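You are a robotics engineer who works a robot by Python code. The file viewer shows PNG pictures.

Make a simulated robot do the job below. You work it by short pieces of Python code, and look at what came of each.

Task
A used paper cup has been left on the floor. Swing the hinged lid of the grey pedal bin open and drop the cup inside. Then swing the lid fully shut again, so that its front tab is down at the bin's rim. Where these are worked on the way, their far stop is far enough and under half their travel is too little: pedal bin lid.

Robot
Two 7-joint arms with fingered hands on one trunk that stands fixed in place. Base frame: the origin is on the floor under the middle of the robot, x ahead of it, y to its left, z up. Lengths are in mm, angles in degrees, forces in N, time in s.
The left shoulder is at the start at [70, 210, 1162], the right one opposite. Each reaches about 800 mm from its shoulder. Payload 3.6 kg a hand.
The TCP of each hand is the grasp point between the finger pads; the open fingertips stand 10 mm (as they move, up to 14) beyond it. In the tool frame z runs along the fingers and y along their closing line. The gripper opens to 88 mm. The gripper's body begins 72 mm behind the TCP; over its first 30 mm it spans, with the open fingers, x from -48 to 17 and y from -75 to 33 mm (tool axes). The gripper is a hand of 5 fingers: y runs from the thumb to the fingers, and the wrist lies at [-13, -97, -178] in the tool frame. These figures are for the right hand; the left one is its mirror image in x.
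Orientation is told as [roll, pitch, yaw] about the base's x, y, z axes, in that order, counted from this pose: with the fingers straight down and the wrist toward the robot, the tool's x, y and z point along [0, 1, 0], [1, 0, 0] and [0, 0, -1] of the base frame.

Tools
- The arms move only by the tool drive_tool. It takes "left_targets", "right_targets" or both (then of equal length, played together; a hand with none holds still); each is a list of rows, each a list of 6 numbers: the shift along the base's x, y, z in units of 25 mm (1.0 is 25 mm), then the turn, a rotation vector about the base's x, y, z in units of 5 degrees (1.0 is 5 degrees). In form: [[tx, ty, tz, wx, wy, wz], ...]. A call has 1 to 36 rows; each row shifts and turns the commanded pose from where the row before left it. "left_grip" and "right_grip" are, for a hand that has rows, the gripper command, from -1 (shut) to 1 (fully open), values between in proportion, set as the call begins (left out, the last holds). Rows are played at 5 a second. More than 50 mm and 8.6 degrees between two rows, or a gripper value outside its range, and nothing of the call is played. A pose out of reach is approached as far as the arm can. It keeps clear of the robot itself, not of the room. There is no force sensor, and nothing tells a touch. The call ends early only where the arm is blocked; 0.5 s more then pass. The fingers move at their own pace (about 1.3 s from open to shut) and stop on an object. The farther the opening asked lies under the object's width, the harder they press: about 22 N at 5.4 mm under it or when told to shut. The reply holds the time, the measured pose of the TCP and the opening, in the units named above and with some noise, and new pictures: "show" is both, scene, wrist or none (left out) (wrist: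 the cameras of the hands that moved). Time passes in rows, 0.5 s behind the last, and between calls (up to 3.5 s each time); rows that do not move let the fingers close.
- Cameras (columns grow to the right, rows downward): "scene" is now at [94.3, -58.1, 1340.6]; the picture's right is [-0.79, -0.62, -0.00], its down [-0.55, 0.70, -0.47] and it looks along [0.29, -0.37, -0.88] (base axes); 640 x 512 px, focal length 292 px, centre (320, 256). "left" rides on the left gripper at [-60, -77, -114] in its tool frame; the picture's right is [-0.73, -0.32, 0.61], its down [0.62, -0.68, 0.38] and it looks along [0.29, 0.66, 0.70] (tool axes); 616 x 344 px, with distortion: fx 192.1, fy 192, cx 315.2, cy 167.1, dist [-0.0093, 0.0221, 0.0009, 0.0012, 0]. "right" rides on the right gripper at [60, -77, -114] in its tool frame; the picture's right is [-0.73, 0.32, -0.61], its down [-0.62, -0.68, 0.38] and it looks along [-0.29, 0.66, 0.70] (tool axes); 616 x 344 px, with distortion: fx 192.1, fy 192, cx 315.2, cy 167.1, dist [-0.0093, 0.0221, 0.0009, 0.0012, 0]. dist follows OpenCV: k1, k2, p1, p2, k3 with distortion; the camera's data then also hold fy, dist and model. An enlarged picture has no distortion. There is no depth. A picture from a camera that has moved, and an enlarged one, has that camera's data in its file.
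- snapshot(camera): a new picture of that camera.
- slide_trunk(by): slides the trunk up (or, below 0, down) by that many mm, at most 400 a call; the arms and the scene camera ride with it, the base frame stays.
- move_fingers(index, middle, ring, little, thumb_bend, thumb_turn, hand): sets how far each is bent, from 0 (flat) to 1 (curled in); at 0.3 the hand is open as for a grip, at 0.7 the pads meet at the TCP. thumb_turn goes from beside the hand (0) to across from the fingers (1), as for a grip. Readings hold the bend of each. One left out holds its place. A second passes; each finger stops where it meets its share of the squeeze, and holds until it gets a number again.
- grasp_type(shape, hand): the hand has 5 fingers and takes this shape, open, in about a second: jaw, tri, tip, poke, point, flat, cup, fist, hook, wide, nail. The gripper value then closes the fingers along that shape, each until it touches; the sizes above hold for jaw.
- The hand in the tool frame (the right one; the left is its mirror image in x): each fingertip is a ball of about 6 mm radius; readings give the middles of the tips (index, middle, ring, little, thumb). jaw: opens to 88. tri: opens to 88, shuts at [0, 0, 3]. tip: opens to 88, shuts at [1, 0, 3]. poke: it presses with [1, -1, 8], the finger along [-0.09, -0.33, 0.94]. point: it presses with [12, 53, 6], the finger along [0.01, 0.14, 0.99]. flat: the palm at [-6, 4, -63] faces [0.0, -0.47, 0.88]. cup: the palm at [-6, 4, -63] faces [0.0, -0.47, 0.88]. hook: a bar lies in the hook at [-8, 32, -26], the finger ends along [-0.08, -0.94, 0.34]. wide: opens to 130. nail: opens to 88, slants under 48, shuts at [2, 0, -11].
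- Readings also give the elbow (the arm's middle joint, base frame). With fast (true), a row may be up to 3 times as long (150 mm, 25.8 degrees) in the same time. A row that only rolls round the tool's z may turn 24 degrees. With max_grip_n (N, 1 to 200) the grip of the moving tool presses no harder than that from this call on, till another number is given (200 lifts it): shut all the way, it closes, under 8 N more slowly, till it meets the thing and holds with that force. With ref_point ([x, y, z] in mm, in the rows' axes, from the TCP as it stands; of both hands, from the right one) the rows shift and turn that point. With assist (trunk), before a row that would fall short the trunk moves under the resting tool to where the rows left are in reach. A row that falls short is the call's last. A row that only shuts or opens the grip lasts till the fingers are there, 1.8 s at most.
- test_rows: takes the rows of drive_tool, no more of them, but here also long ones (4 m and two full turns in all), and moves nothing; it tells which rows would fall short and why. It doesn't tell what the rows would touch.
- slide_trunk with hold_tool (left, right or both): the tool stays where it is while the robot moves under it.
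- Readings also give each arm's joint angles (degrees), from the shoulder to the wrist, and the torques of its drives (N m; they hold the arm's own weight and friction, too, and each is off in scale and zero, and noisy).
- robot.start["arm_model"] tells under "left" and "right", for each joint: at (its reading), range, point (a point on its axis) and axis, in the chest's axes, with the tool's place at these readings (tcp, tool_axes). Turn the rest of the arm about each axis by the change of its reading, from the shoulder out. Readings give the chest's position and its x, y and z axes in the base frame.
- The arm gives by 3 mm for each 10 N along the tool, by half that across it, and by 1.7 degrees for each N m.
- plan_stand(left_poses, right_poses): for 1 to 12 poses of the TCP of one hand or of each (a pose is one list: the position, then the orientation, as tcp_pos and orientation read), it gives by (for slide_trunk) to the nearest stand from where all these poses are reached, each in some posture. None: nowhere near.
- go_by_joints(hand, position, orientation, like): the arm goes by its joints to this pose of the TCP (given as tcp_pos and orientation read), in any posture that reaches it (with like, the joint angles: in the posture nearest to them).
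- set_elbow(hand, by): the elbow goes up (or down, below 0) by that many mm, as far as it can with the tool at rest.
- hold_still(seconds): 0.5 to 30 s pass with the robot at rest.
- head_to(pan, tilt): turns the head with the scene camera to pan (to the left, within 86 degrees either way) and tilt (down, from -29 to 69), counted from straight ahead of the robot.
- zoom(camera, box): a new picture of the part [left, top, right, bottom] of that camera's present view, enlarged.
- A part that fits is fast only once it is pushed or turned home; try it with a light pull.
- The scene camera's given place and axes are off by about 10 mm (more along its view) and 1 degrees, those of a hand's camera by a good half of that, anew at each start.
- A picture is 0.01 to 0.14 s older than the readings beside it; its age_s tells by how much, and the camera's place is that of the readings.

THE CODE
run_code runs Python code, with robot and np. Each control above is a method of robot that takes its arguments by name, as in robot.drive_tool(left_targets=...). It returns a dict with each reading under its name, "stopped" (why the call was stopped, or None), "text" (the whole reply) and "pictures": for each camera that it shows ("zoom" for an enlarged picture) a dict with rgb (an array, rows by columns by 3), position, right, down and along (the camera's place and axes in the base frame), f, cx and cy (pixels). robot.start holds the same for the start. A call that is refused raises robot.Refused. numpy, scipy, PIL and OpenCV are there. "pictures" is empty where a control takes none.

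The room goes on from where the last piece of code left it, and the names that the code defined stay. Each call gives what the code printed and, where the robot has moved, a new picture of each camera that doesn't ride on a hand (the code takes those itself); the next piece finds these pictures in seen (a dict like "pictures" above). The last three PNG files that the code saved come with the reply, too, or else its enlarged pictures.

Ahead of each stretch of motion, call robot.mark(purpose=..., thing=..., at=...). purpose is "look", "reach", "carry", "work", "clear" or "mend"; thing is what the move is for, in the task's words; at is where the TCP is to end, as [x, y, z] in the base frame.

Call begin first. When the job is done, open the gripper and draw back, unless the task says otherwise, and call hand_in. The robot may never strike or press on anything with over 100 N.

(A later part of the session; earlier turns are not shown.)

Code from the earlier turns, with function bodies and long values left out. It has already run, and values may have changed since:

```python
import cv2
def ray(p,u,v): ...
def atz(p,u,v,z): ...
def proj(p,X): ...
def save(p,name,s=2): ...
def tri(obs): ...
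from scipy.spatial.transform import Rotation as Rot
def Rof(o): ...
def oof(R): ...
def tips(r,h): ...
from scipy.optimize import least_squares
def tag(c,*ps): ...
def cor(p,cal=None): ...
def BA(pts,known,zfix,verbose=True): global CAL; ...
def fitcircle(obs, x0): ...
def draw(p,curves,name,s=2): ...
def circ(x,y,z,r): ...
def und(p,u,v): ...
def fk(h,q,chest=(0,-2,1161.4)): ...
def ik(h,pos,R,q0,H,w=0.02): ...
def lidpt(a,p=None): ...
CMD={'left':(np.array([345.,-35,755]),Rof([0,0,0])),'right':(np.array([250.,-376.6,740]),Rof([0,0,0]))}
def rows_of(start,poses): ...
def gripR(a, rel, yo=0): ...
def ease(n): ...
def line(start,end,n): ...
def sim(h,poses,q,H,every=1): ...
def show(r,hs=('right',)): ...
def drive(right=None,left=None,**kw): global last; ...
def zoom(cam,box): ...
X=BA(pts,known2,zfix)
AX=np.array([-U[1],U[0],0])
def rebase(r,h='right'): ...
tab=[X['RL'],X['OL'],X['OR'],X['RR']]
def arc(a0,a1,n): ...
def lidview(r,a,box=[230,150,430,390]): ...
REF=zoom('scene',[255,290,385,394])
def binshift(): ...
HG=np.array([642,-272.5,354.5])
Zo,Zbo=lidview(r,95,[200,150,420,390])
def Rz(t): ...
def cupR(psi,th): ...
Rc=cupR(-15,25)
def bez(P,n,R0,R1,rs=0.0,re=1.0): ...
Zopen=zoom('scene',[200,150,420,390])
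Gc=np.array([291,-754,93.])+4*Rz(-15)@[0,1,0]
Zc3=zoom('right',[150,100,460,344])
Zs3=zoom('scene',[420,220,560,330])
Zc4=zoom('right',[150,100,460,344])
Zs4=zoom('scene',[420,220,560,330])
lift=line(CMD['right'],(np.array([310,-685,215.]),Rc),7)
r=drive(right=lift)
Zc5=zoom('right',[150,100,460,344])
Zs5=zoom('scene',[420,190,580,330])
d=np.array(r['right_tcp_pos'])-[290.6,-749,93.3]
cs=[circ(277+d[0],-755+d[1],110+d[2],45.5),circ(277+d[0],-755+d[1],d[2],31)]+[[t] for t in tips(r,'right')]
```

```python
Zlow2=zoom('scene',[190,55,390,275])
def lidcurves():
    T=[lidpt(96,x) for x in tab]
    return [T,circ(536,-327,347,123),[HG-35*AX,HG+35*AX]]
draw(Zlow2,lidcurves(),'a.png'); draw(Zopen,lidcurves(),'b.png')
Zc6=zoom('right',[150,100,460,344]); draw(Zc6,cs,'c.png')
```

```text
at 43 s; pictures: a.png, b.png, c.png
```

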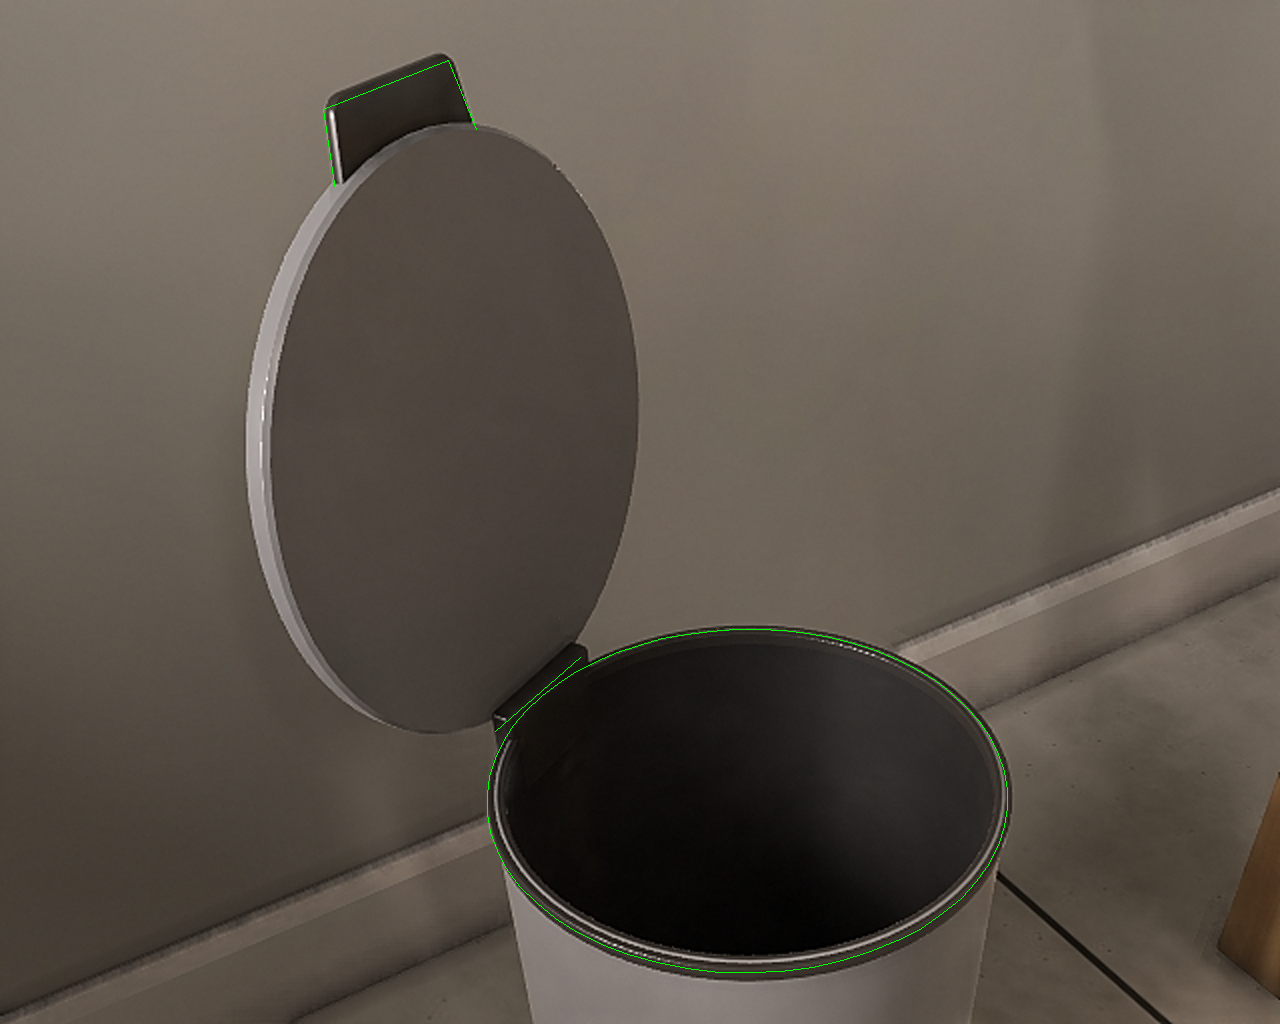

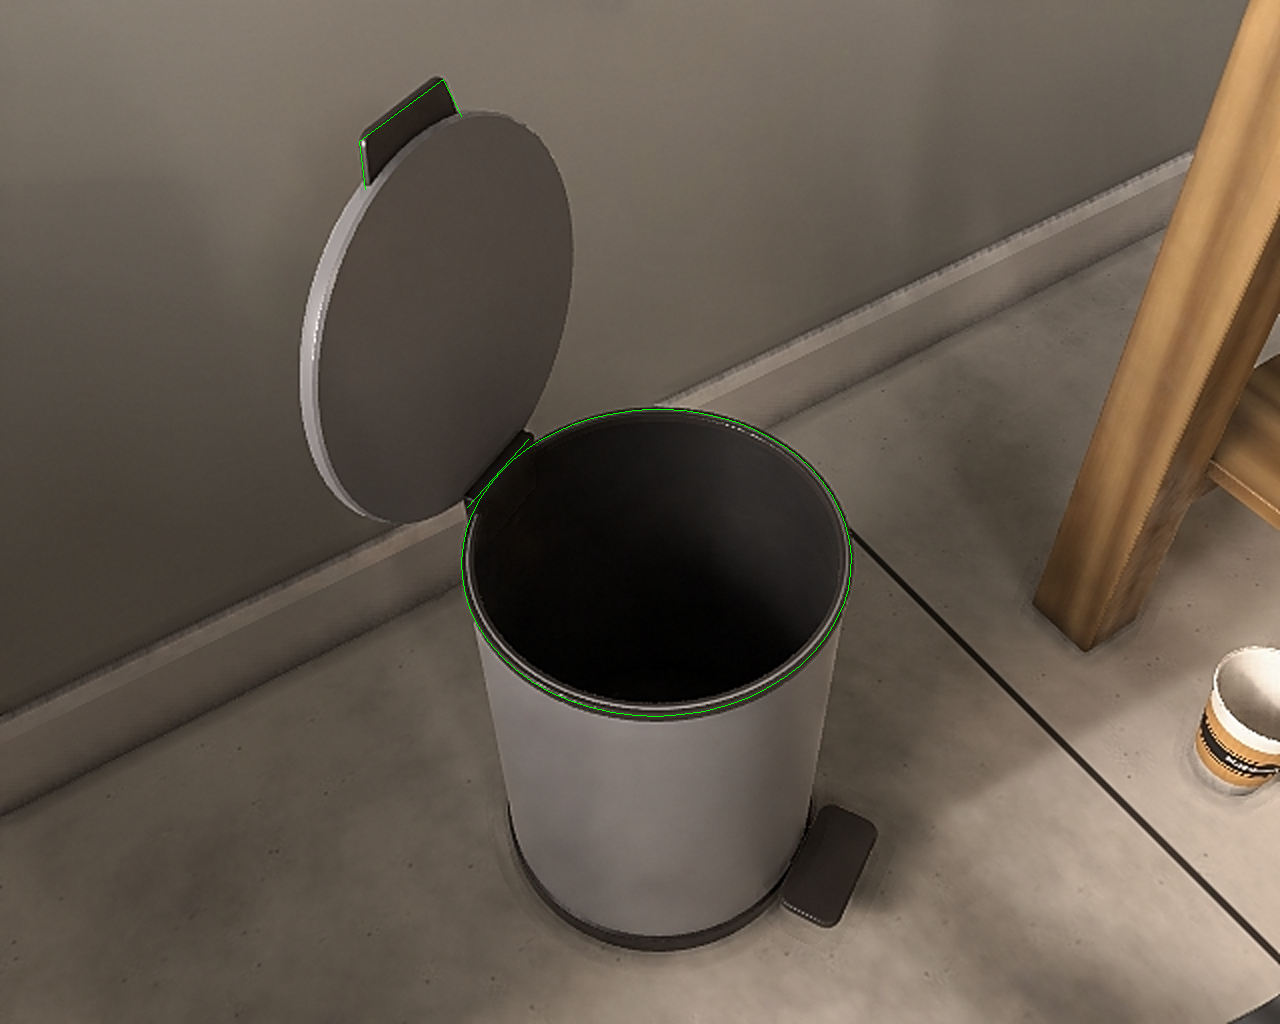

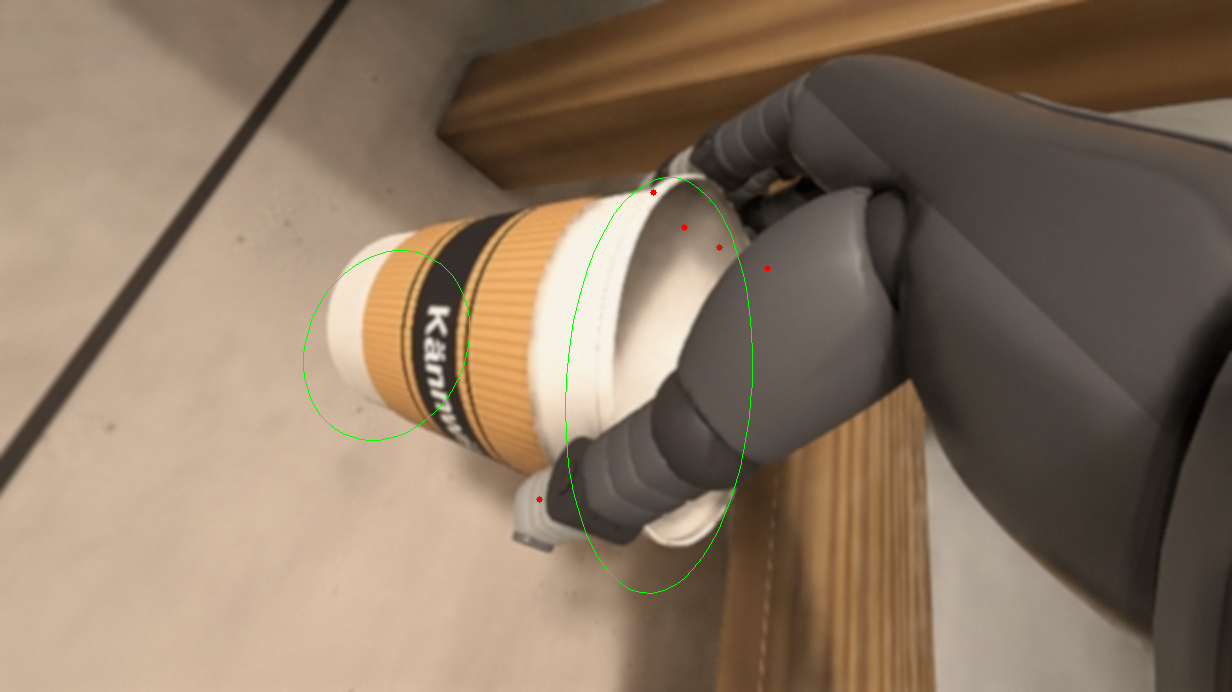

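```python
Rd=cupR(8,25); Gd=np.array([533,-317,385.])
st=np.array([310,-685,415.])
carry=bez([st,[345,-620,520],[533,-330,600],[533,-317,500],Gd],20,Rc,Rd,0,0.8)
for p,_ in carry: print(p, round(float(np.linalg.norm(p[:2]+[-5,-14]-[537,-328])),0),end=' | ')
q=sim('right',carry,np.array(r['right_joint angles']),762,4)
t=robot.test_rows(right_targets=rows_of(CMD['right'],[(p-[0,0,200],R) for p,R in carry])); print(t['text'])
```

```text
[ 314.9 -676.2  427.3] 427.0 | [ 322.2 -663.7  440.8] 413.0 | [ 331.6 -647.9  454.6] 395.0 | [ 343.1 -629.   468.2] 373.0 | [ 356.3 -607.4  481.3] 347.0 | [ 371.  -583.5  493.6] 319.0 | [ 387.  -557.8  504.7] 289.0 | [ 403.9 -530.5  514.3] 257.0 | [ 421.6 -502.1  522.1] 223.0 | [ 439.7 -473.   527.6] 189.0 | [ 457.9 -443.5  530.4] 154.0 | [ 475.9 -414.3  529.4] 120.0 | [ 493.1 -386.2  523.7] 87.0 | [ 508.5 -360.6  511.7] 57.0 | [ 520.5 -340.2  492.5] 34.0 | [ 527.9 -327.2  468.4] 19.0 | [ 531.4 -320.7  443.5] 13.0 | [ 532.6 -318.   420.6] 10.0 | [ 533.  -317.1  401. ] 10.0 | [ 533. -317.  385.] 9.0 | 0 [ 314.9 -676.2  427.3] [ 51.5 103.9 -95.1  94.7  27.2 -22.   54.5] 0.0 elb [  32.3 -515.2  789.3] wr [ 236.6 -590.6  593.9]
4 [ 356.3 -607.4  481.3] [ 50.5 106.9 -82.8 109.3  36.4 -34.2  43.6] 0.0 elb [  24.5 -512.3  805. ] wr [ 270.8 -529.   647.9]
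8 [ 421.6 -502.1  522.1] [ 54.3  98.1 -72.2 120.1  40.4 -53.5  39. ] 0.0 elb [  62.1 -518.1  779.4] wr [ 327.5 -434.4  688.6]
12 [ 493.1 -386.2  523.7] [ 58.7  76.9 -69.2 119.7  37.  -70.3  38.5] 0.0 elb [ 157.2 -503.1  721.9] wr [ 391.4 -330.5  690.3]
16 [ 531.4 -320.7  443.5] [ 54.   60.9 -74.  109.5  25.  -69.   43.5] 0.0 elb [ 215.  -465.   667.3] wr [ 426.5 -271.1  610.1]
19 [ 533. -317.  385.] [ 49.1  56.7 -76.5 102.5  18.2 -63.7  47.5] 0.0 elb [ 219.6 -451.4  642.3] wr [ 428.2 -267.4  551.6]
every row is in reach
right fingertips at the last pose, as now bent (base frame): [[572.0, -308.0, 180.0], [570.0, -321.0, 187.0], [573.0, -332.0, 195.0], [570.0, -339.0, 210.0], [483.0, -324.0, 185.0]]
at 43 s; pictures: scene
```

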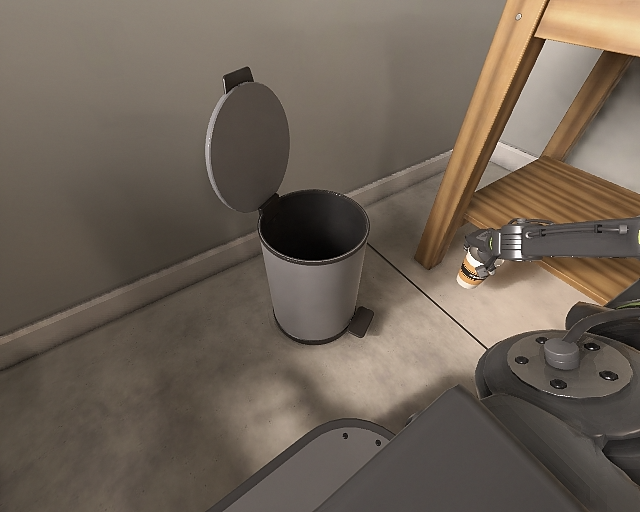

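```python
robot.mark(purpose="carry",thing="paper cup",at=[float(v) for v in Gd])
r=robot.slide_trunk(by=200)
for h in CMD: CMD[h]=(CMD[h][0]+[0,0,200],CMD[h][1])
show(r)
if r['right_width']>62 and not r['stopped']:
    carry=bez([CMD['right'][0],[345,-620,505],[533,-330,565],[533,-317,495],Gd],20,Rc,Rd,0,0.8)
    r=drive(right=carry); show(r)
Zd=zoom('scene',[200,150,420,390]); Rd1=robot.snapshot(camera='right')['pictures']['right']; save(Rd1,'r.png')
draw(Zd,[circ(537,-328,349,123)],'a.png')
```

```text
t 45.7 stopped None chest [-0.4, 0.3, 763.4]
right [308.4, -683.4, 416.7] [-25.1, -0.3, -15.0] w 76.0 elbow [33.1, -516.1, 783.4]
  q [53.7, 103.3, -98.9, 92.7, 23.5, -20.7, 58.3] tq [2.67, 8.8, 5.06, -0.45, -0.04, -0.09, -0.07] bend [0.42, 0.42, 0.42, 0.48, 0.33, 0.98]
  cmd [ 310. -685.  415.] [-25.   0. -15.]
t 50.2 stopped None chest [1.6, 1.4, 760.1]
right [531.3, -316.3, 386.4] [-25.1, -0.4, 8.4] w 75.9 elbow [218.7, -452.7, 641.4]
  q [49.1, 57.5, -76.5, 104.0, 17.7, -64.0, 47.9] tq [13.67, 4.13, 5.68, 1.64, -0.42, 0.03, 0.02] bend [0.43, 0.43, 0.42, 0.47, 0.33, 0.98]
  cmd [ 533. -317.  385.] [-25.   0.   8.]
at 50 s; pictures: scene, r.png, a.png
```

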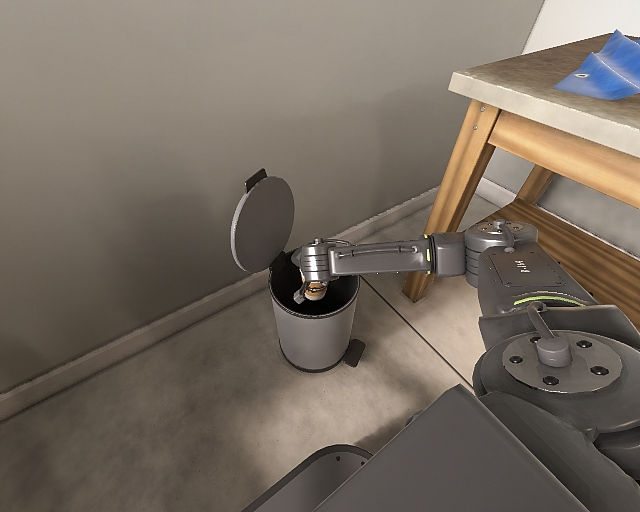

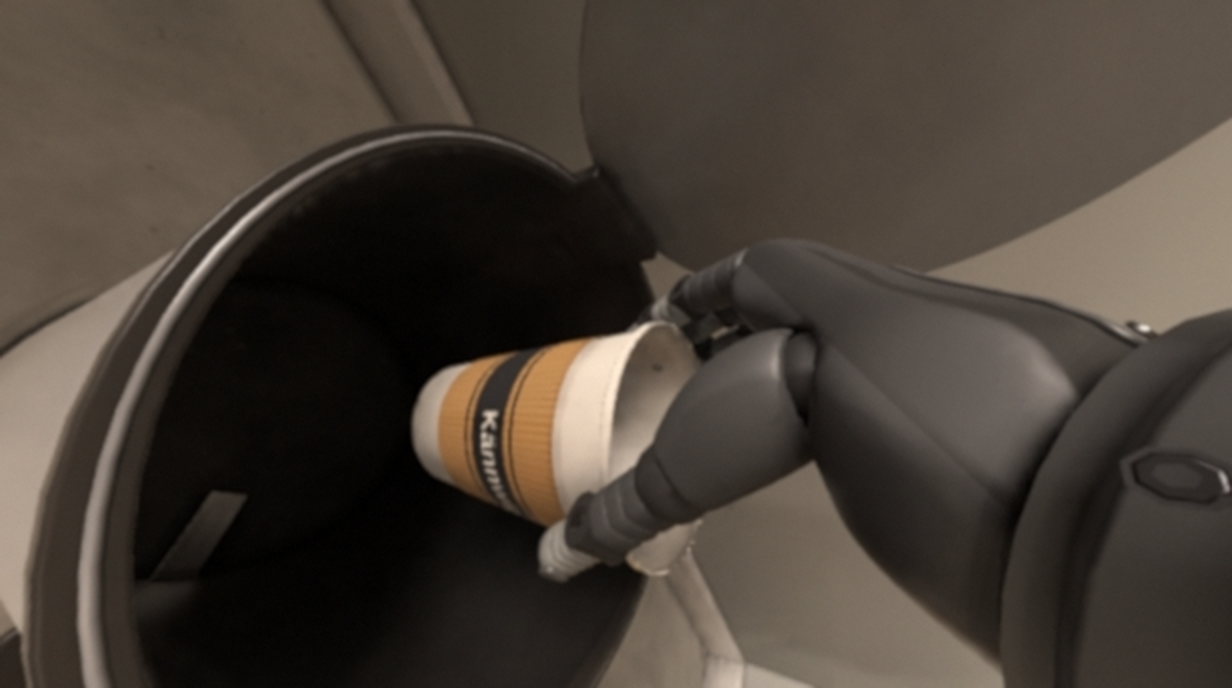

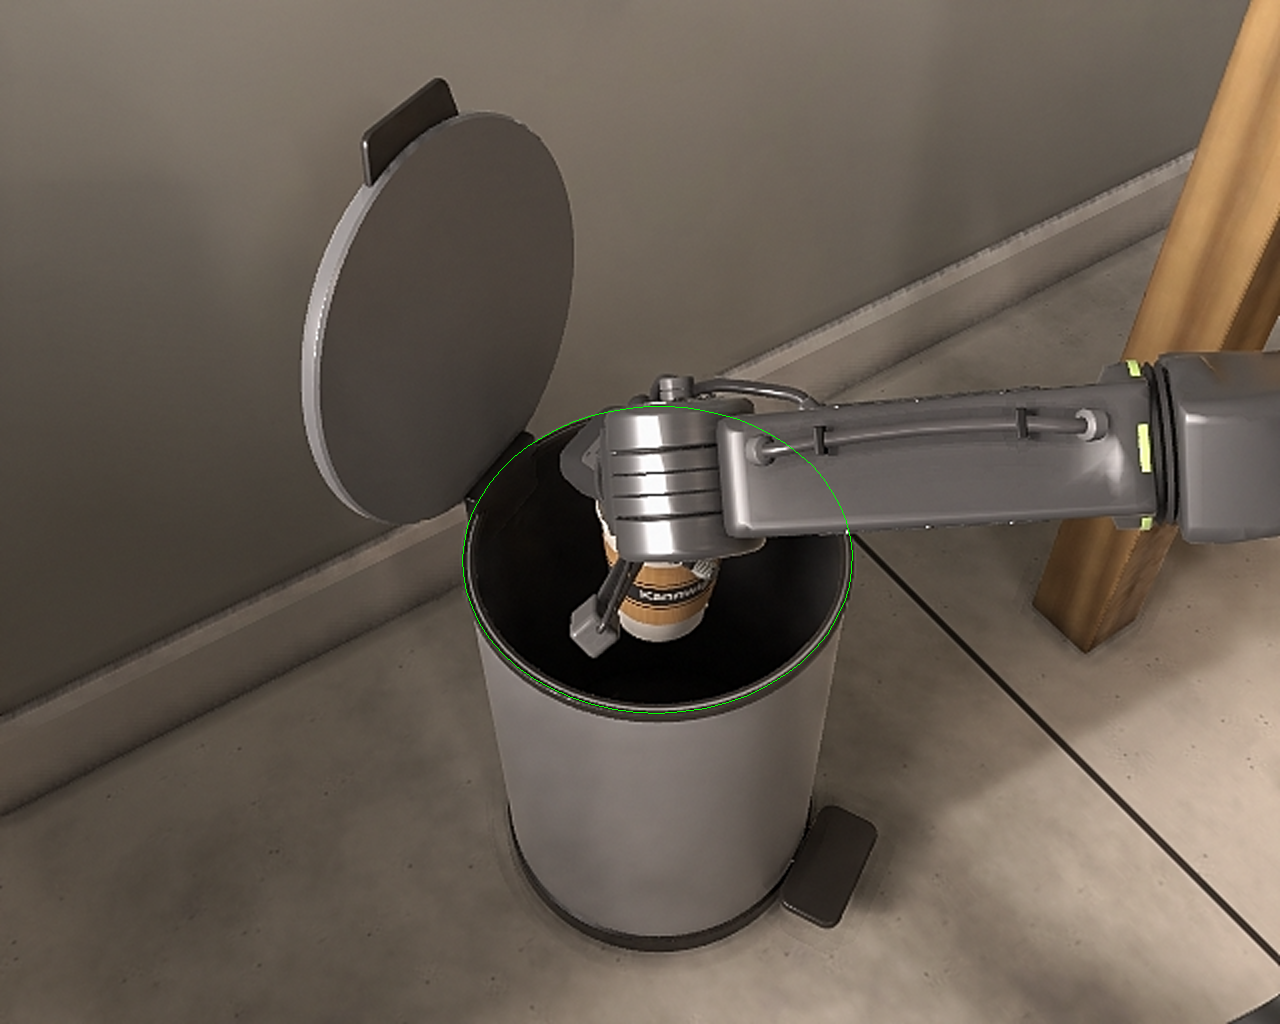

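```python
robot.mark(purpose="clear",thing="paper cup",at=[float(v) for v in Gd])
r=drive(right=[CMD['right']],right_grip=0.75,show='wrist'); show(r)
Rd2=robot.snapshot(camera='right')['pictures']['right']; tag('r',Rd2); save(Rd2,'r.png')
Ze=zoom('scene',[220,160,300,224]); Zf=zoom('scene',[255,290,385,394])
draw(Ze,[[lidpt(96,x) for x in tab]],'a.png')
ped=[X['pOL'],X['pOR'],X['pIR']]
draw(Zf,[ped,circ(537,-328,0,120)],'b.png')
```

```text
t 51.7 stopped None chest [1.6, 1.4, 760.1]
right [532.2, -316.0, 387.0] [-25.0, -0.4, 8.3] w 117.2 elbow [216.6, -453.6, 641.3]
  q [49.2, 57.5, -76.4, 103.9, 17.8, -64.0, 47.8] tq [14.23, 4.54, 5.53, 1.58, -0.36, 0.0, -0.04] bend [0.21, 0.22, 0.2, 0.15, 0.0, 1.0]
  cmd [ 533. -317.  385.] [-25.   0.   8.]
at 52 s; pictures: scene, r.png, a.png, b.png
```

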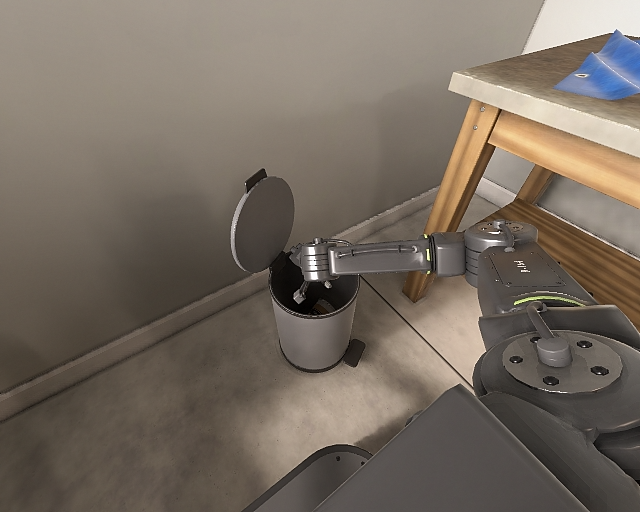

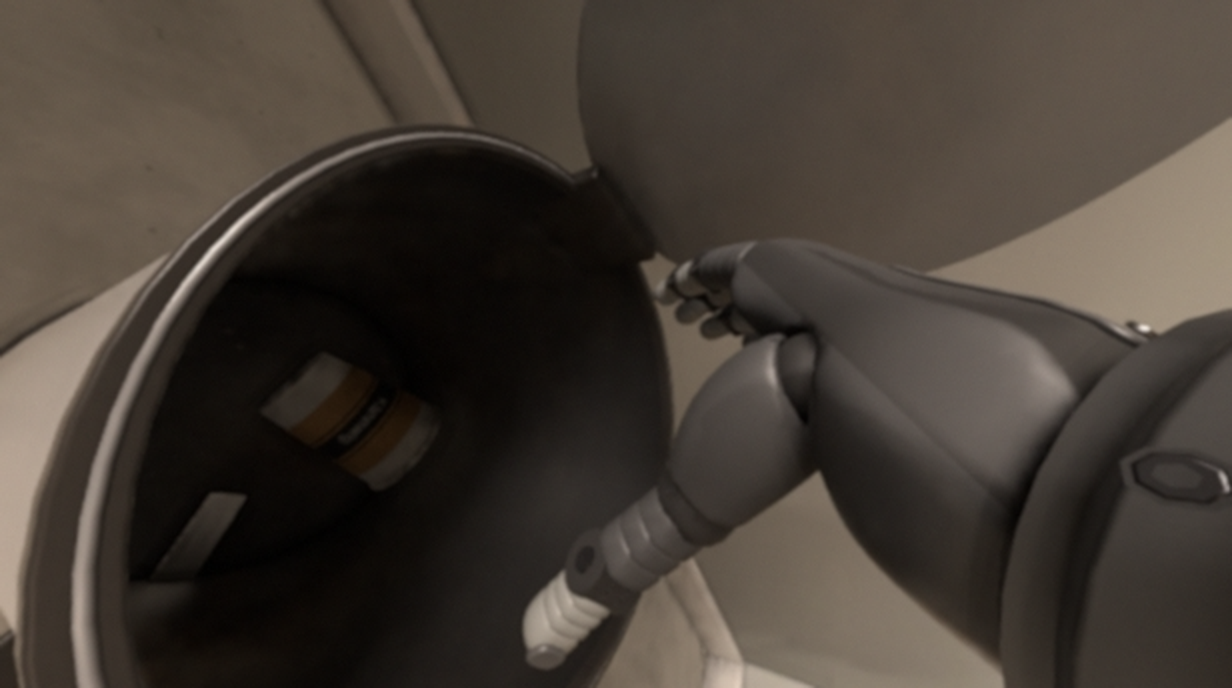

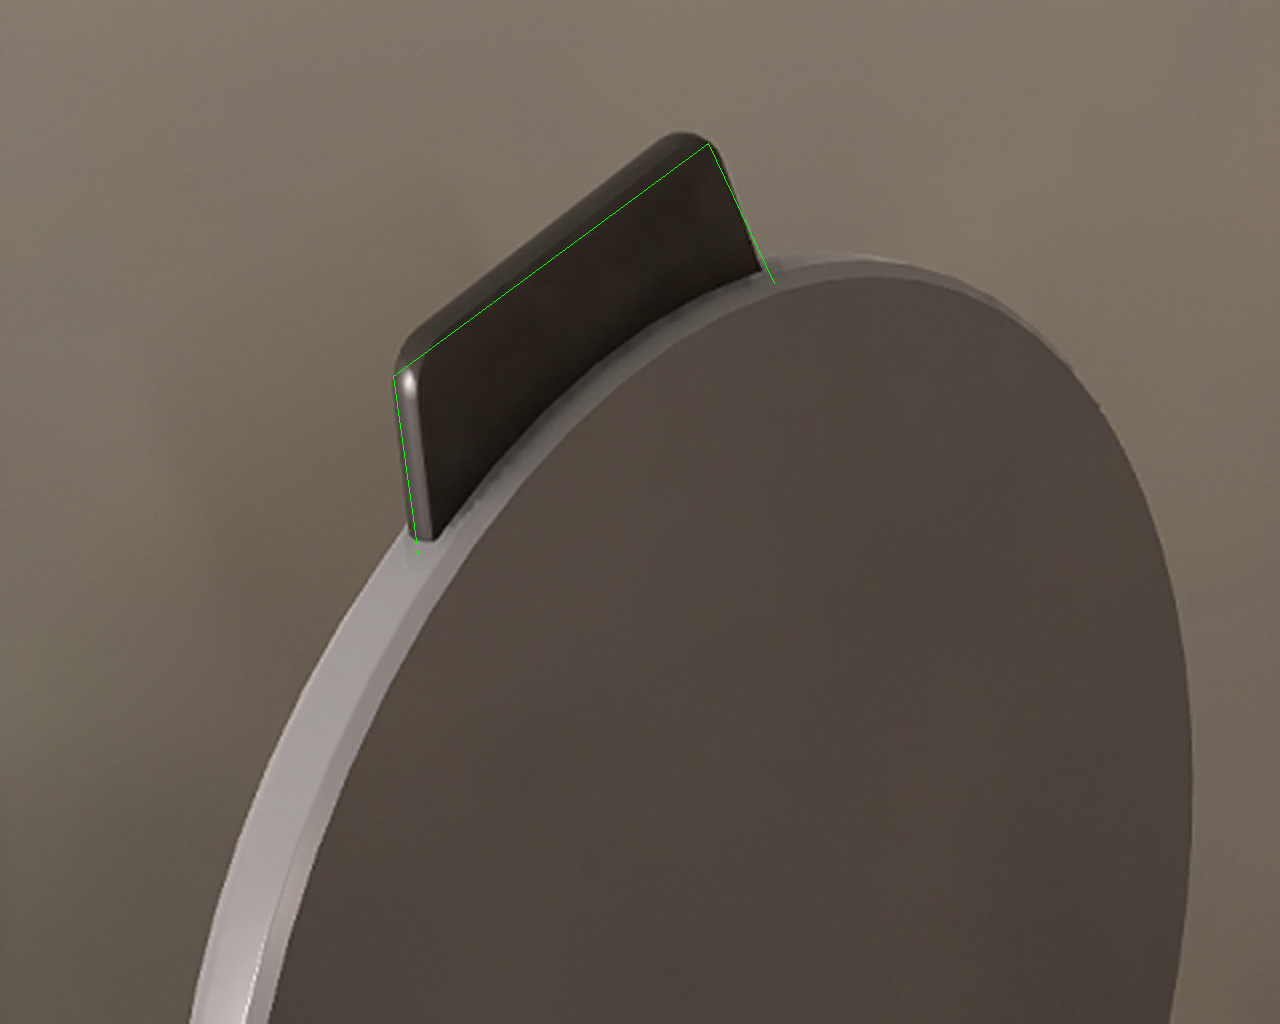

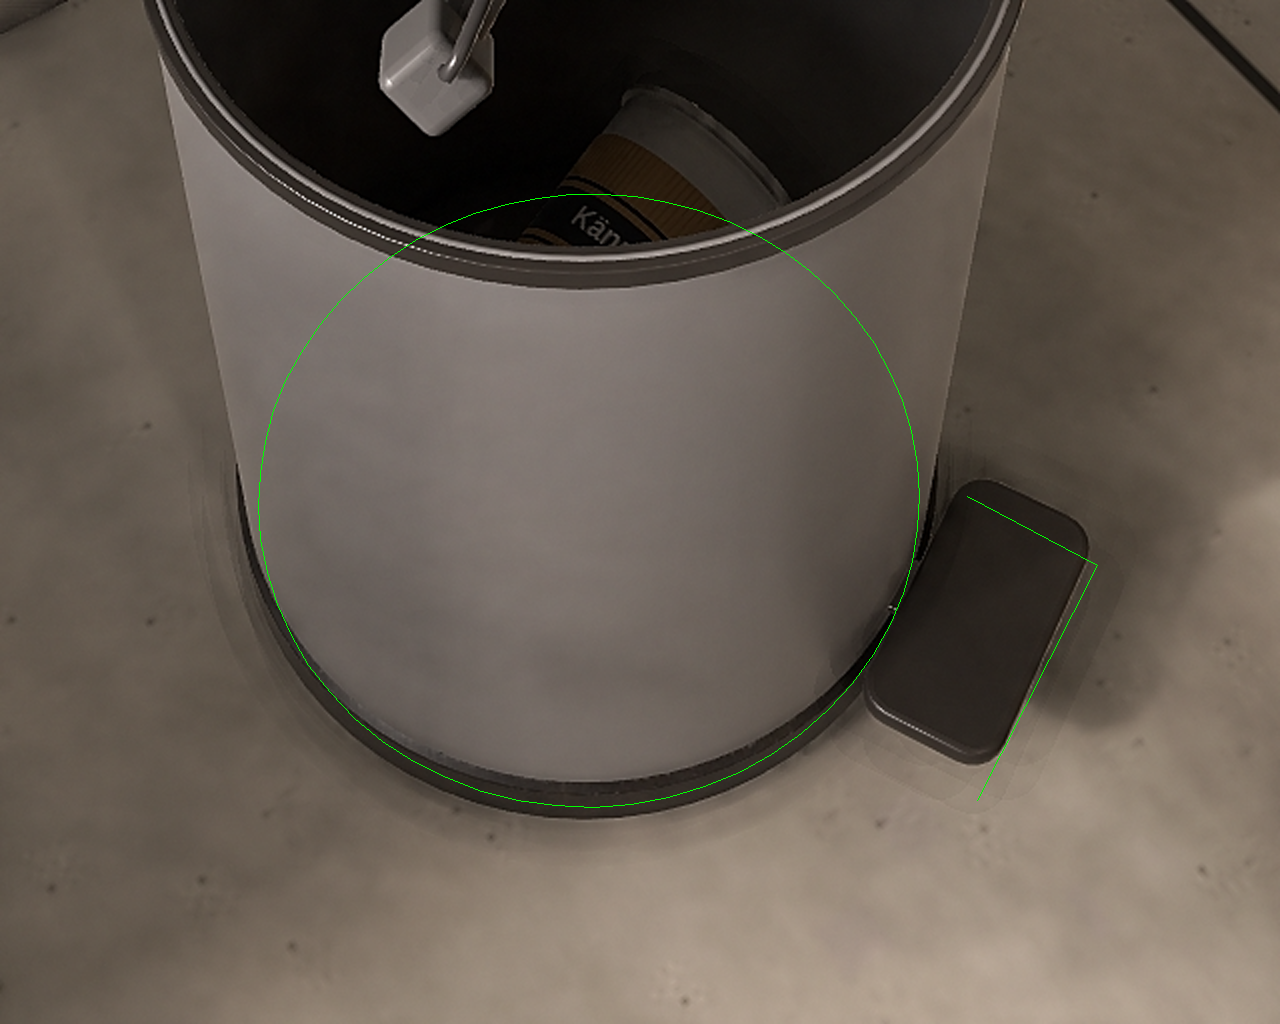

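```python
def match(A,B,box):
    g0=cv2.cvtColor(A['rgb'],cv2.COLOR_RGB2GRAY).astype(np.float32); g1=cv2.cvtColor(B['rgb'],cv2.COLOR_RGB2GRAY).astype(np.float32)
    x0,y0,x1,y1=box; m=cv2.matchTemplate(g1,g0[y0:y1,x0:x1],cv2.TM_CCOEFF_NORMED); _,s,_,l=cv2.minMaxLoc(m)
    c=np.array([(x0+x1)/2,(y0+y1)/2]); return c,c+[l[0]-x0,l[1]-y0],s
A=[];Bp=[]
for box,z in [((420,345,505,410),40),((470,245,555,310),40),((130,300,400,430),10),((70,30,200,150),345),((400,30,520,150),345)]:
    c0,c1,s=match(REF,Zf,box); a=atz(cor(REF),*c0,z); b=atz(cor(Zf),*c1,z); print(a,b-a,round(s,2))
# fit bin pose + lid angle from tab corners and hinge block
obs=[(Ze,197,177,'OL'),(Ze,346,60,'OR'),(Ze,206,269,'RL'),(Zlow2,162,49.5,'OL'),(Zlow2,223,24,'OR'),(Zlow2,168,90,'RL'),(Zbo,295,91,'OL'),(Zbo,232,106,'RL')]
BC0=np.array([533,-324.5,0])
def T(x,p): return BC0+Rz(x[2])@(p-BC0)+[x[0],x[1],0]
def res(x):
    out=[]
    for p,u,v,n in obs:
        P=T(x,lidpt(x[3],X[n]))+[0,0,x[4]]; q=cor(p); d=(P-q['position'])@q['along']
        out+=list((proj(q,P)-[u,v])/q['f']*d)
    return np.array(out+[(x[0]-4)/1.5,(x[1]+3.5)/1.5,(x[2]-2.5)/1])
s=least_squares(res,[4,-3,2,96,0]); print(s.x,np.round(s.fun,1))
```

```text
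[ 377.5 -353.    40. ] [ 5.3 -9.6  0. ] 0.97
[ 412.3 -424.9   40. ] [ 7.  -8.7  0. ] 0.97
[ 468.8 -257.4   10. ] [ 3.1 -3.6  0. ] 0.98
[ 505.3 -210.3  345. ] [ 3.3 -3.7 -0. ] 0.91
[ 411.1 -347.1  345. ] [ 3.3 -3.8 -0. ] 0.98
[ 3.7 -2.4  2.5 95.2  4.3] [-0.1  1.1  0.1  0.3  0.8  0.5 -0.8 -0.5 -1.4 -0.  -0.6  0.   1.9  1.2
 -0.4  1.2 -0.2  0.7  0. ]
at 52 s; pictures: none, as the robot has not moved
```

```python
HG=np.array([647.6,-269.9,349.])
def res(x):
    out=[]
    for p,u,v,n in obs:
        P=T([3.3,-3.7,2.3],lidpt(x[0],X[n]))+[0,0,x[1]]; q=cor(p); d=(P-q['position'])@q['along']
        out+=list((proj(q,P)-[u,v])/q['f']*d)
    return np.array(out)
s=least_squares(res,[96,0]); print(s.x,np.round(s.fun,1)); Aop=s.x[0]
xb=[3.3,-3.7,2.3]
HG=T(xb,HG); G0=T(xb,np.array([409.8,-382.9,352.4])); tab=[T(xb,x) for x in tab]
yaw=27.7; U=np.array([np.cos(np.radians(yaw)),np.sin(np.radians(yaw)),0]); AX=np.array([-U[1],U[0],0])
YO=-18
print(HG,G0,lidpt(Aop))
Gt=lidpt(Aop)+[0,0,0.5]; Rt=gripR(Aop,12-Aop*.25,YO)
p0,R0_=CMD['right']
above=Gt+[-3,-1,38]
path=bez([p0,p0+[-15,-5,190],above+[-110,-50,45],above+[-10,-4,35],above],15,R0_,Rt,0,0.8)+[(Gt+[-1,0,22],Rt),(Gt+[0,0,8],Rt),(Gt,Rt)]
for p,R in path:
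    f=p+R@[0,30,8]; k=p+R@[-10,50,-25]
    print(p,'finger u,z',np.array([(f-Gt)@U,f[2]]),'knuckle',np.array([(k-Gt)@U,k[2]]))
q=sim('right',path,np.array(r['right_joint angles']),761,3)
cl=arc(Aop,0,20)
q=sim('right',cl,q,761,3)
print(robot.test_rows(right_targets=rows_of(CMD['right'],path+cl[1::2]))['text'])
```

```text
[93.   2.2] [ 0.1  0.9  0.4  0.3  0.2 -0.  -0.4 -0.  -1.   0.6 -1.   0.3  2.4  1.8
  0.6  1.1]
[ 648.6 -269.   349. ] [ 415.5 -391.5  352.4] [ 663.9 -261.1  611.7]
[ 531.9 -317.4  399.9] finger u,z [-115.6  392.8] knuckle [-95.4 427.1]
[ 530.8 -317.7  419.2] finger u,z [-116.4  412.4] knuckle [-96.5 446.9]
[ 530.1 -318.   442.3] finger u,z [-116.8  435.6] knuckle [-97.3 470.4]
[ 530.  -318.   468.3] finger u,z [-116.4  462. ] knuckle [-97.4 497. ]
[ 531.1 -317.6  496.7] finger u,z [-114.9  490.7] knuckle [-96.3 526. ]
[ 533.7 -316.6  526.6] finger u,z [-111.7  521. ] knuckle [-93.6 556.6]
[ 538.6 -314.6  557.2] finger u,z [-106.1  552.1] knuckle [-88.6 587.9]
[ 546.4 -311.5  587.5] finger u,z [-97.4 582.8] knuckle [-80.5 618.9]
[ 557.9 -306.8  616. ] finger u,z [-84.8 611.7] knuckle [-68.6 648.1]
[ 573.6 -300.2  640.7] finger u,z [-67.6 636.9] knuckle [-52.  673.5]
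[ 593.4 -291.7  659. ] finger u,z [-45.9 655.6] knuckle [-30.9 692.6]
[ 615.5 -282.1  668.6] finger u,z [-21.9 665.4] knuckle [ -7.  702.4]
[ 636.4 -272.9  669.1] finger u,z [  0.9 665.8] knuckle [ 15.8 702.8]
[ 652.7 -265.7  661.9] finger u,z [ 18.7 658.7] knuckle [ 33.6 695.7]
[ 660.9 -262.1  650.2] finger u,z [ 27.7 647. ] knuckle [ 42.5 684. ]
[ 662.9 -261.1  634.2] finger u,z [ 29.9 631. ] knuckle [ 44.7 668. ]
[ 663.9 -261.1  620.2] finger u,z [ 30.8 617. ] knuckle [ 45.6 654. ]
[ 663.9 -261.1  612.2] finger u,z [ 30.8 609. ] knuckle [ 45.6 646. ]
0 [ 531.9 -317.4  399.9] [ 50.3  58.5 -76.  105.   19.9 -63.9  46.2] 0.0 elb [ 215.9 -457.5  649.5] wr [ 425.4 -270.9  566.3]
3 [ 530.  -318.   468.3] [ 55.5  65.4 -72.9 113.3  29.  -63.5  39.5] 0.0 elb [ 200.8 -477.9  682.4] wr [ 416.6 -286.4  633.7]
6 [ 538.6 -314.6  557.2] [ 64.1  69.8 -67.6 116.9  44.3 -63.5  27.9] 0.0 elb [ 192.4 -489.2  714.6] wr [ 418.1 -303.1  720.1]
9 [ 573.6 -300.2  640.7] [ 73.5  65.3 -62.7 109.4  58.4 -65.8  14.5] 0.0 elb [ 218.8 -478.5  731.8] wr [ 448.  -309.9  799.8]
12 [ 636.4 -272.9  669.1] [ 79.1  52.9 -62.9  93.6  60.5 -66.4   6.8] 0.0 elb [ 274.2 -439.6  736. ] wr [ 509.5 -291.   826.5]
15 [ 662.9 -261.1  634.2] [ 76.7  48.3 -64.7  87.5  57.3 -61.9   6.3] 0.0 elb [ 290.2 -422.2  722.6] wr [ 536.  -279.2  791.6]
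17 [ 663.9 -261.1  612.2] [ 74.5  48.4 -65.4  87.5  55.7 -59.4   7.2] 0.0 elb [ 288.1 -422.5  713.8] wr [ 537.  -279.2  769.6]
0 [ 653.1 -266.8  612.3] [ 72.8  51.7 -64.7  91.7  54.7 -57.6   9.3] 0.0 elb [ 274.6 -435.1  711.4] wr [ 521.4 -287.4  765.3]
3 [ 606.6 -291.2  608. ] [ 64.4  65.5 -62.2 107.   48.7 -46.7  19. ] 0.0 elb [ 211.3 -479.2  709.2] wr [ 456.  -321.8  740.5]
6 [ 547.8 -322.1  586.4] [ 47.6  82.5 -59.2 119.7  22.2 -26.7  47.1] 0.0 elb [ 127.6 -511.4  729.3] wr [ 376.5 -363.5  687. ]
9 [ 490.4 -352.2  542.3] [ 35.3  93.  -70.3 122.  -62.1 -29.8 128.2] 0.0 elb [  84.3 -518.3  758.3] wr [ 303.  -402.   602.5]
12 [ 447.  -375.   481.1] [ 25.4  87.6 -80.6 110.7 -91.6 -56.8 152. ] 0.0 elb [  91.8 -515.8  726.6] wr [ 252.  -428.8  497.7]
15 [ 423.3 -387.4  416.6] [  19.    73.6  -84.5   90.5 -101.1  -77.9  161.6] 0.0 elb [ 109.5 -496.9  654.9] wr [ 228.9 -440.9  393.7]
18 [ 415.9 -391.3  364.6] [  -2.    56.8  -55.1   71.9 -117.4  -80.   171. ] 11.0 elb [  79.8 -454.5  573.6] wr [ 224.5 -433.8  320.1]
19 [ 415.5 -391.5  352.4] [  -3.3   53.8  -52.1   69.8 -119.5  -80.   171. ] 21.7 elb [  76.2 -444.7  561.4] wr [ 224.  -425.7  309.6]
every row is in reach
right fingertips at the last pose, as now bent (base frame): [[419.0, -380.0, 415.0], [423.0, -394.0, 417.0], [423.0, -408.0, 419.0], [408.0, -424.0, 417.0], [395.0, -398.0, 292.0]]
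at 52 s; pictures: scene
```

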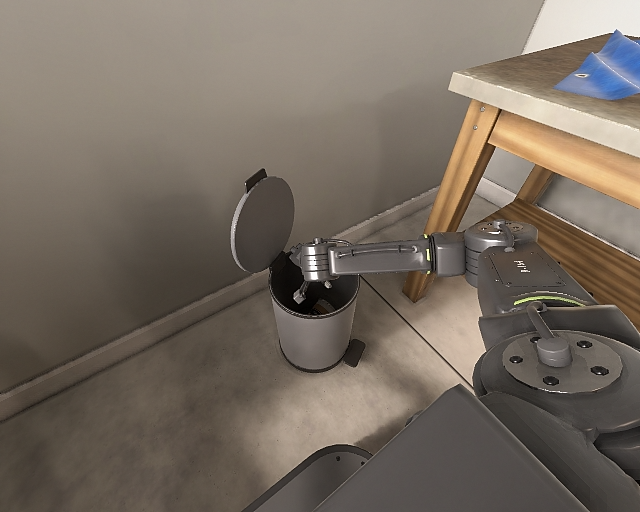

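```python
Gt=lidpt(Aop)+[0,0,1.2]; above=Gt+[-3,-1,38]
path=bez([p0,p0+[-15,-5,190],above+[-110,-50,45],above+[-10,-4,35],above],15,R0_,Rt,0,0.8)+[(Gt+[-1,0,22],Rt),(Gt+[0,0,8],Rt),(Gt,Rt)]
robot.mark(purpose="reach",thing="front tab of the pedal bin lid",at=[float(v) for v in Gt])
r=robot.grasp_type(shape='tri',hand='right')
r=drive(right=path,right_grip=-0.2); show(r); print(r['right_fingertips'])
Tt=[lidpt(Aop,x) for x in tab]; tp=[[t] for t in tips(r,'right')]
Zg=zoom('scene',[200,120,320,216]); Zh=zoom('right',[200,120,400,280])
draw(Zg,[Tt]+tp,'a.png'); draw(Zh,[Tt]+tp,'b.png')
print(robot.test_rows(right_targets=rows_of(CMD['right'],arc(Aop,0,20)))['text'])
```

```text
t 56.9 stopped None chest [0.9, -0.4, 761.5]
right [662.1, -259.9, 615.3] [-18.0, -8.5, 27.7] w 34.5 elbow [286.3, -423.8, 716.9]
  q [75.5, 49.2, -66.6, 88.5, 56.0, -59.0, 8.1] tq [18.64, 1.9, 6.24, 1.22, -0.17, 0.34, 0.0] bend [0.54, 0.54, 0.95, 0.96, 0.56, 1.0]
  cmd [ 663.9 -261.1  612.9] [-18.   -8.2  27.7]
[[6.1, 23.8, 2.9], [-6.7, 23.3, 3.3], [-21.1, -5.6, -46.8], [-29.9, -6.4, -51.9], [0.7, -24.4, 2.4]]
every row is in reach
right fingertips at the last pose, as now bent (base frame): [[420.0, -380.0, 377.0], [422.0, -394.0, 378.0], [371.0, -419.0, 359.0], [368.0, -430.0, 360.0], [413.0, -392.0, 330.0]]
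at 57 s; pictures: scene, a.png, b.png
```

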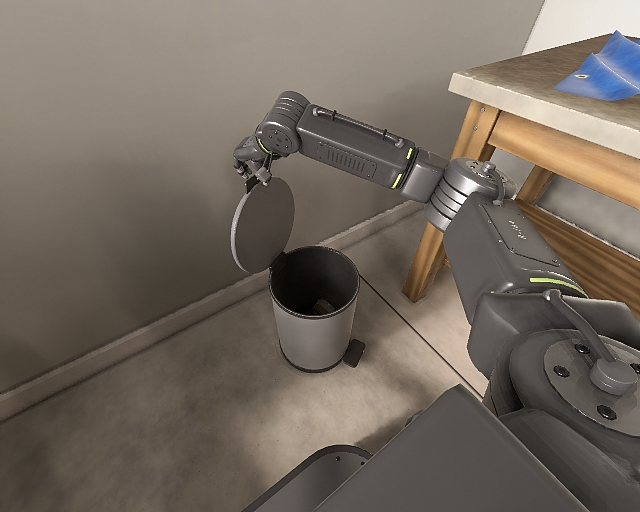

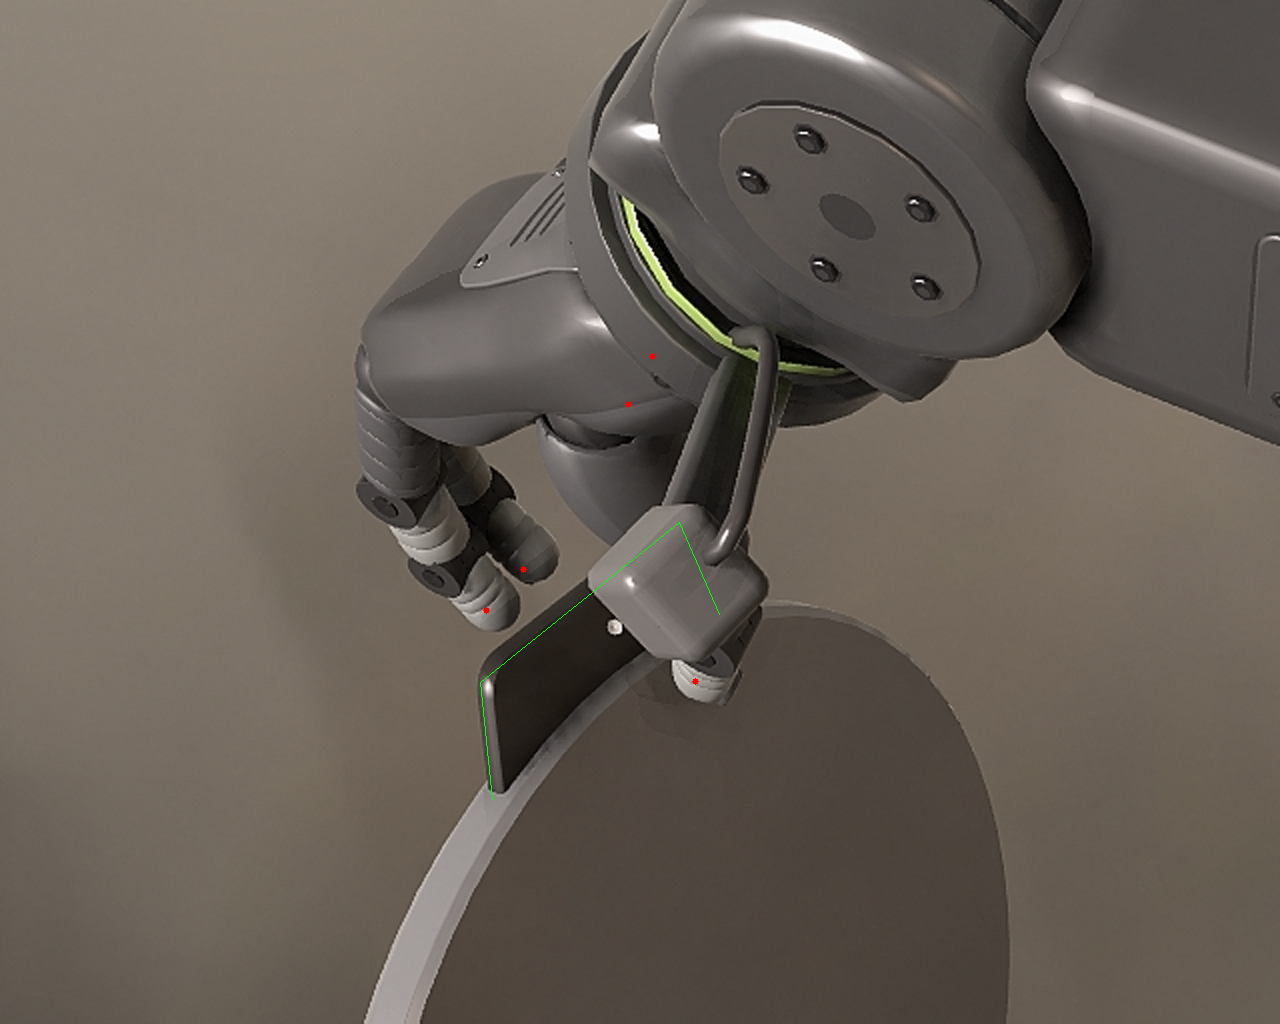

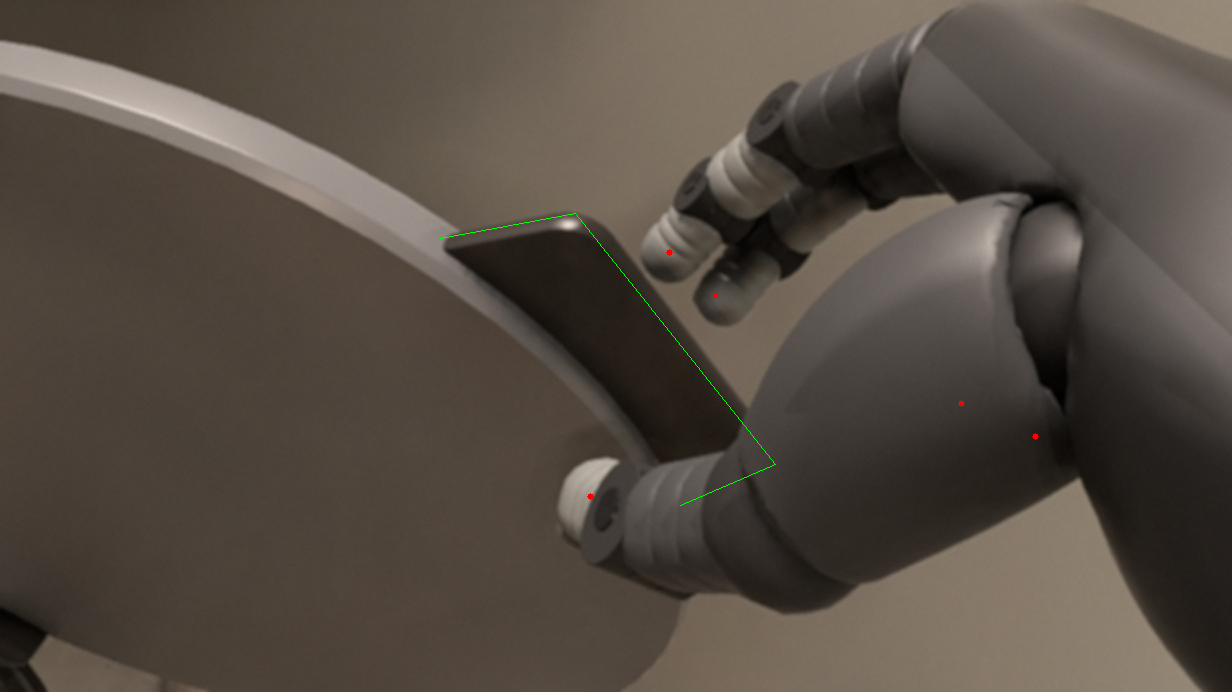

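```python
rebase(r)
Gt=lidpt(Aop)+[-1,0,1.8]
G0=HG+Rot.from_rotvec(-AX*np.radians(Aop)).apply(Gt-HG); print('end',G0)
robot.mark(purpose="work",thing="pedal bin lid",at=[float(v) for v in G0])
r=drive(right=[(Gt,Rt)],right_grip=-1,max_grip_n=10); show(r); print(r['right_fingertips'])
if r['right_width']<9 and r['right_width']>1.5:
    t=np.linspace(0,1,23)[1:]; e=0.25*t+0.75*t*t*(3-2*t)
    cl=[(lidpt(a),gripR(a,12-a*.25,YO)) for a in Aop+(0-Aop)*e]
    tt=robot.test_rows(right_targets=rows_of(CMD['right'],cl))['text']; print(tt[:150])
    if 'every row' in tt:
        r=drive(right=cl); show(r); print(r['right_fingertips'])
Zi=zoom('scene',[260,230,420,358]); Zj=zoom('right',[200,120,400,280])
draw(Zi,[tab],'a.png'); draw(Zj,[tab],'b.png'); binshift()
```

```text
end [ 413.8 -391.9  351.4]
t 57.6 stopped None chest [0.9, -0.4, 761.5]
right [663.6, -261.0, 612.7] [-18.0, -8.5, 27.7] w 17.3 elbow [283.5, -427.4, 719.6]
  q [75.2, 49.2, -66.6, 88.2, 55.9, -58.7, 8.0] tq [18.78, 1.17, 6.09, 0.87, -0.19, 0.34, -0.04] bend [0.61, 0.61, 0.95, 0.96, 0.63, 1.0]
  cmd [ 662.9 -261.1  613.5] [-18.   -8.2  27.7]
[[6.4, 14.9, 2.7], [-7.4, 14.4, 3.4], [-21.1, -5.6, -46.8], [-29.9, -6.4, -51.9], [0.5, -14.6, 2.8]]
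[('rim', 3, -11, 0.96), ('foot', 2, -9, 0.98), ('pedal', 7, -16, 0.96)]
at 58 s; pictures: scene, a.png, b.png
```

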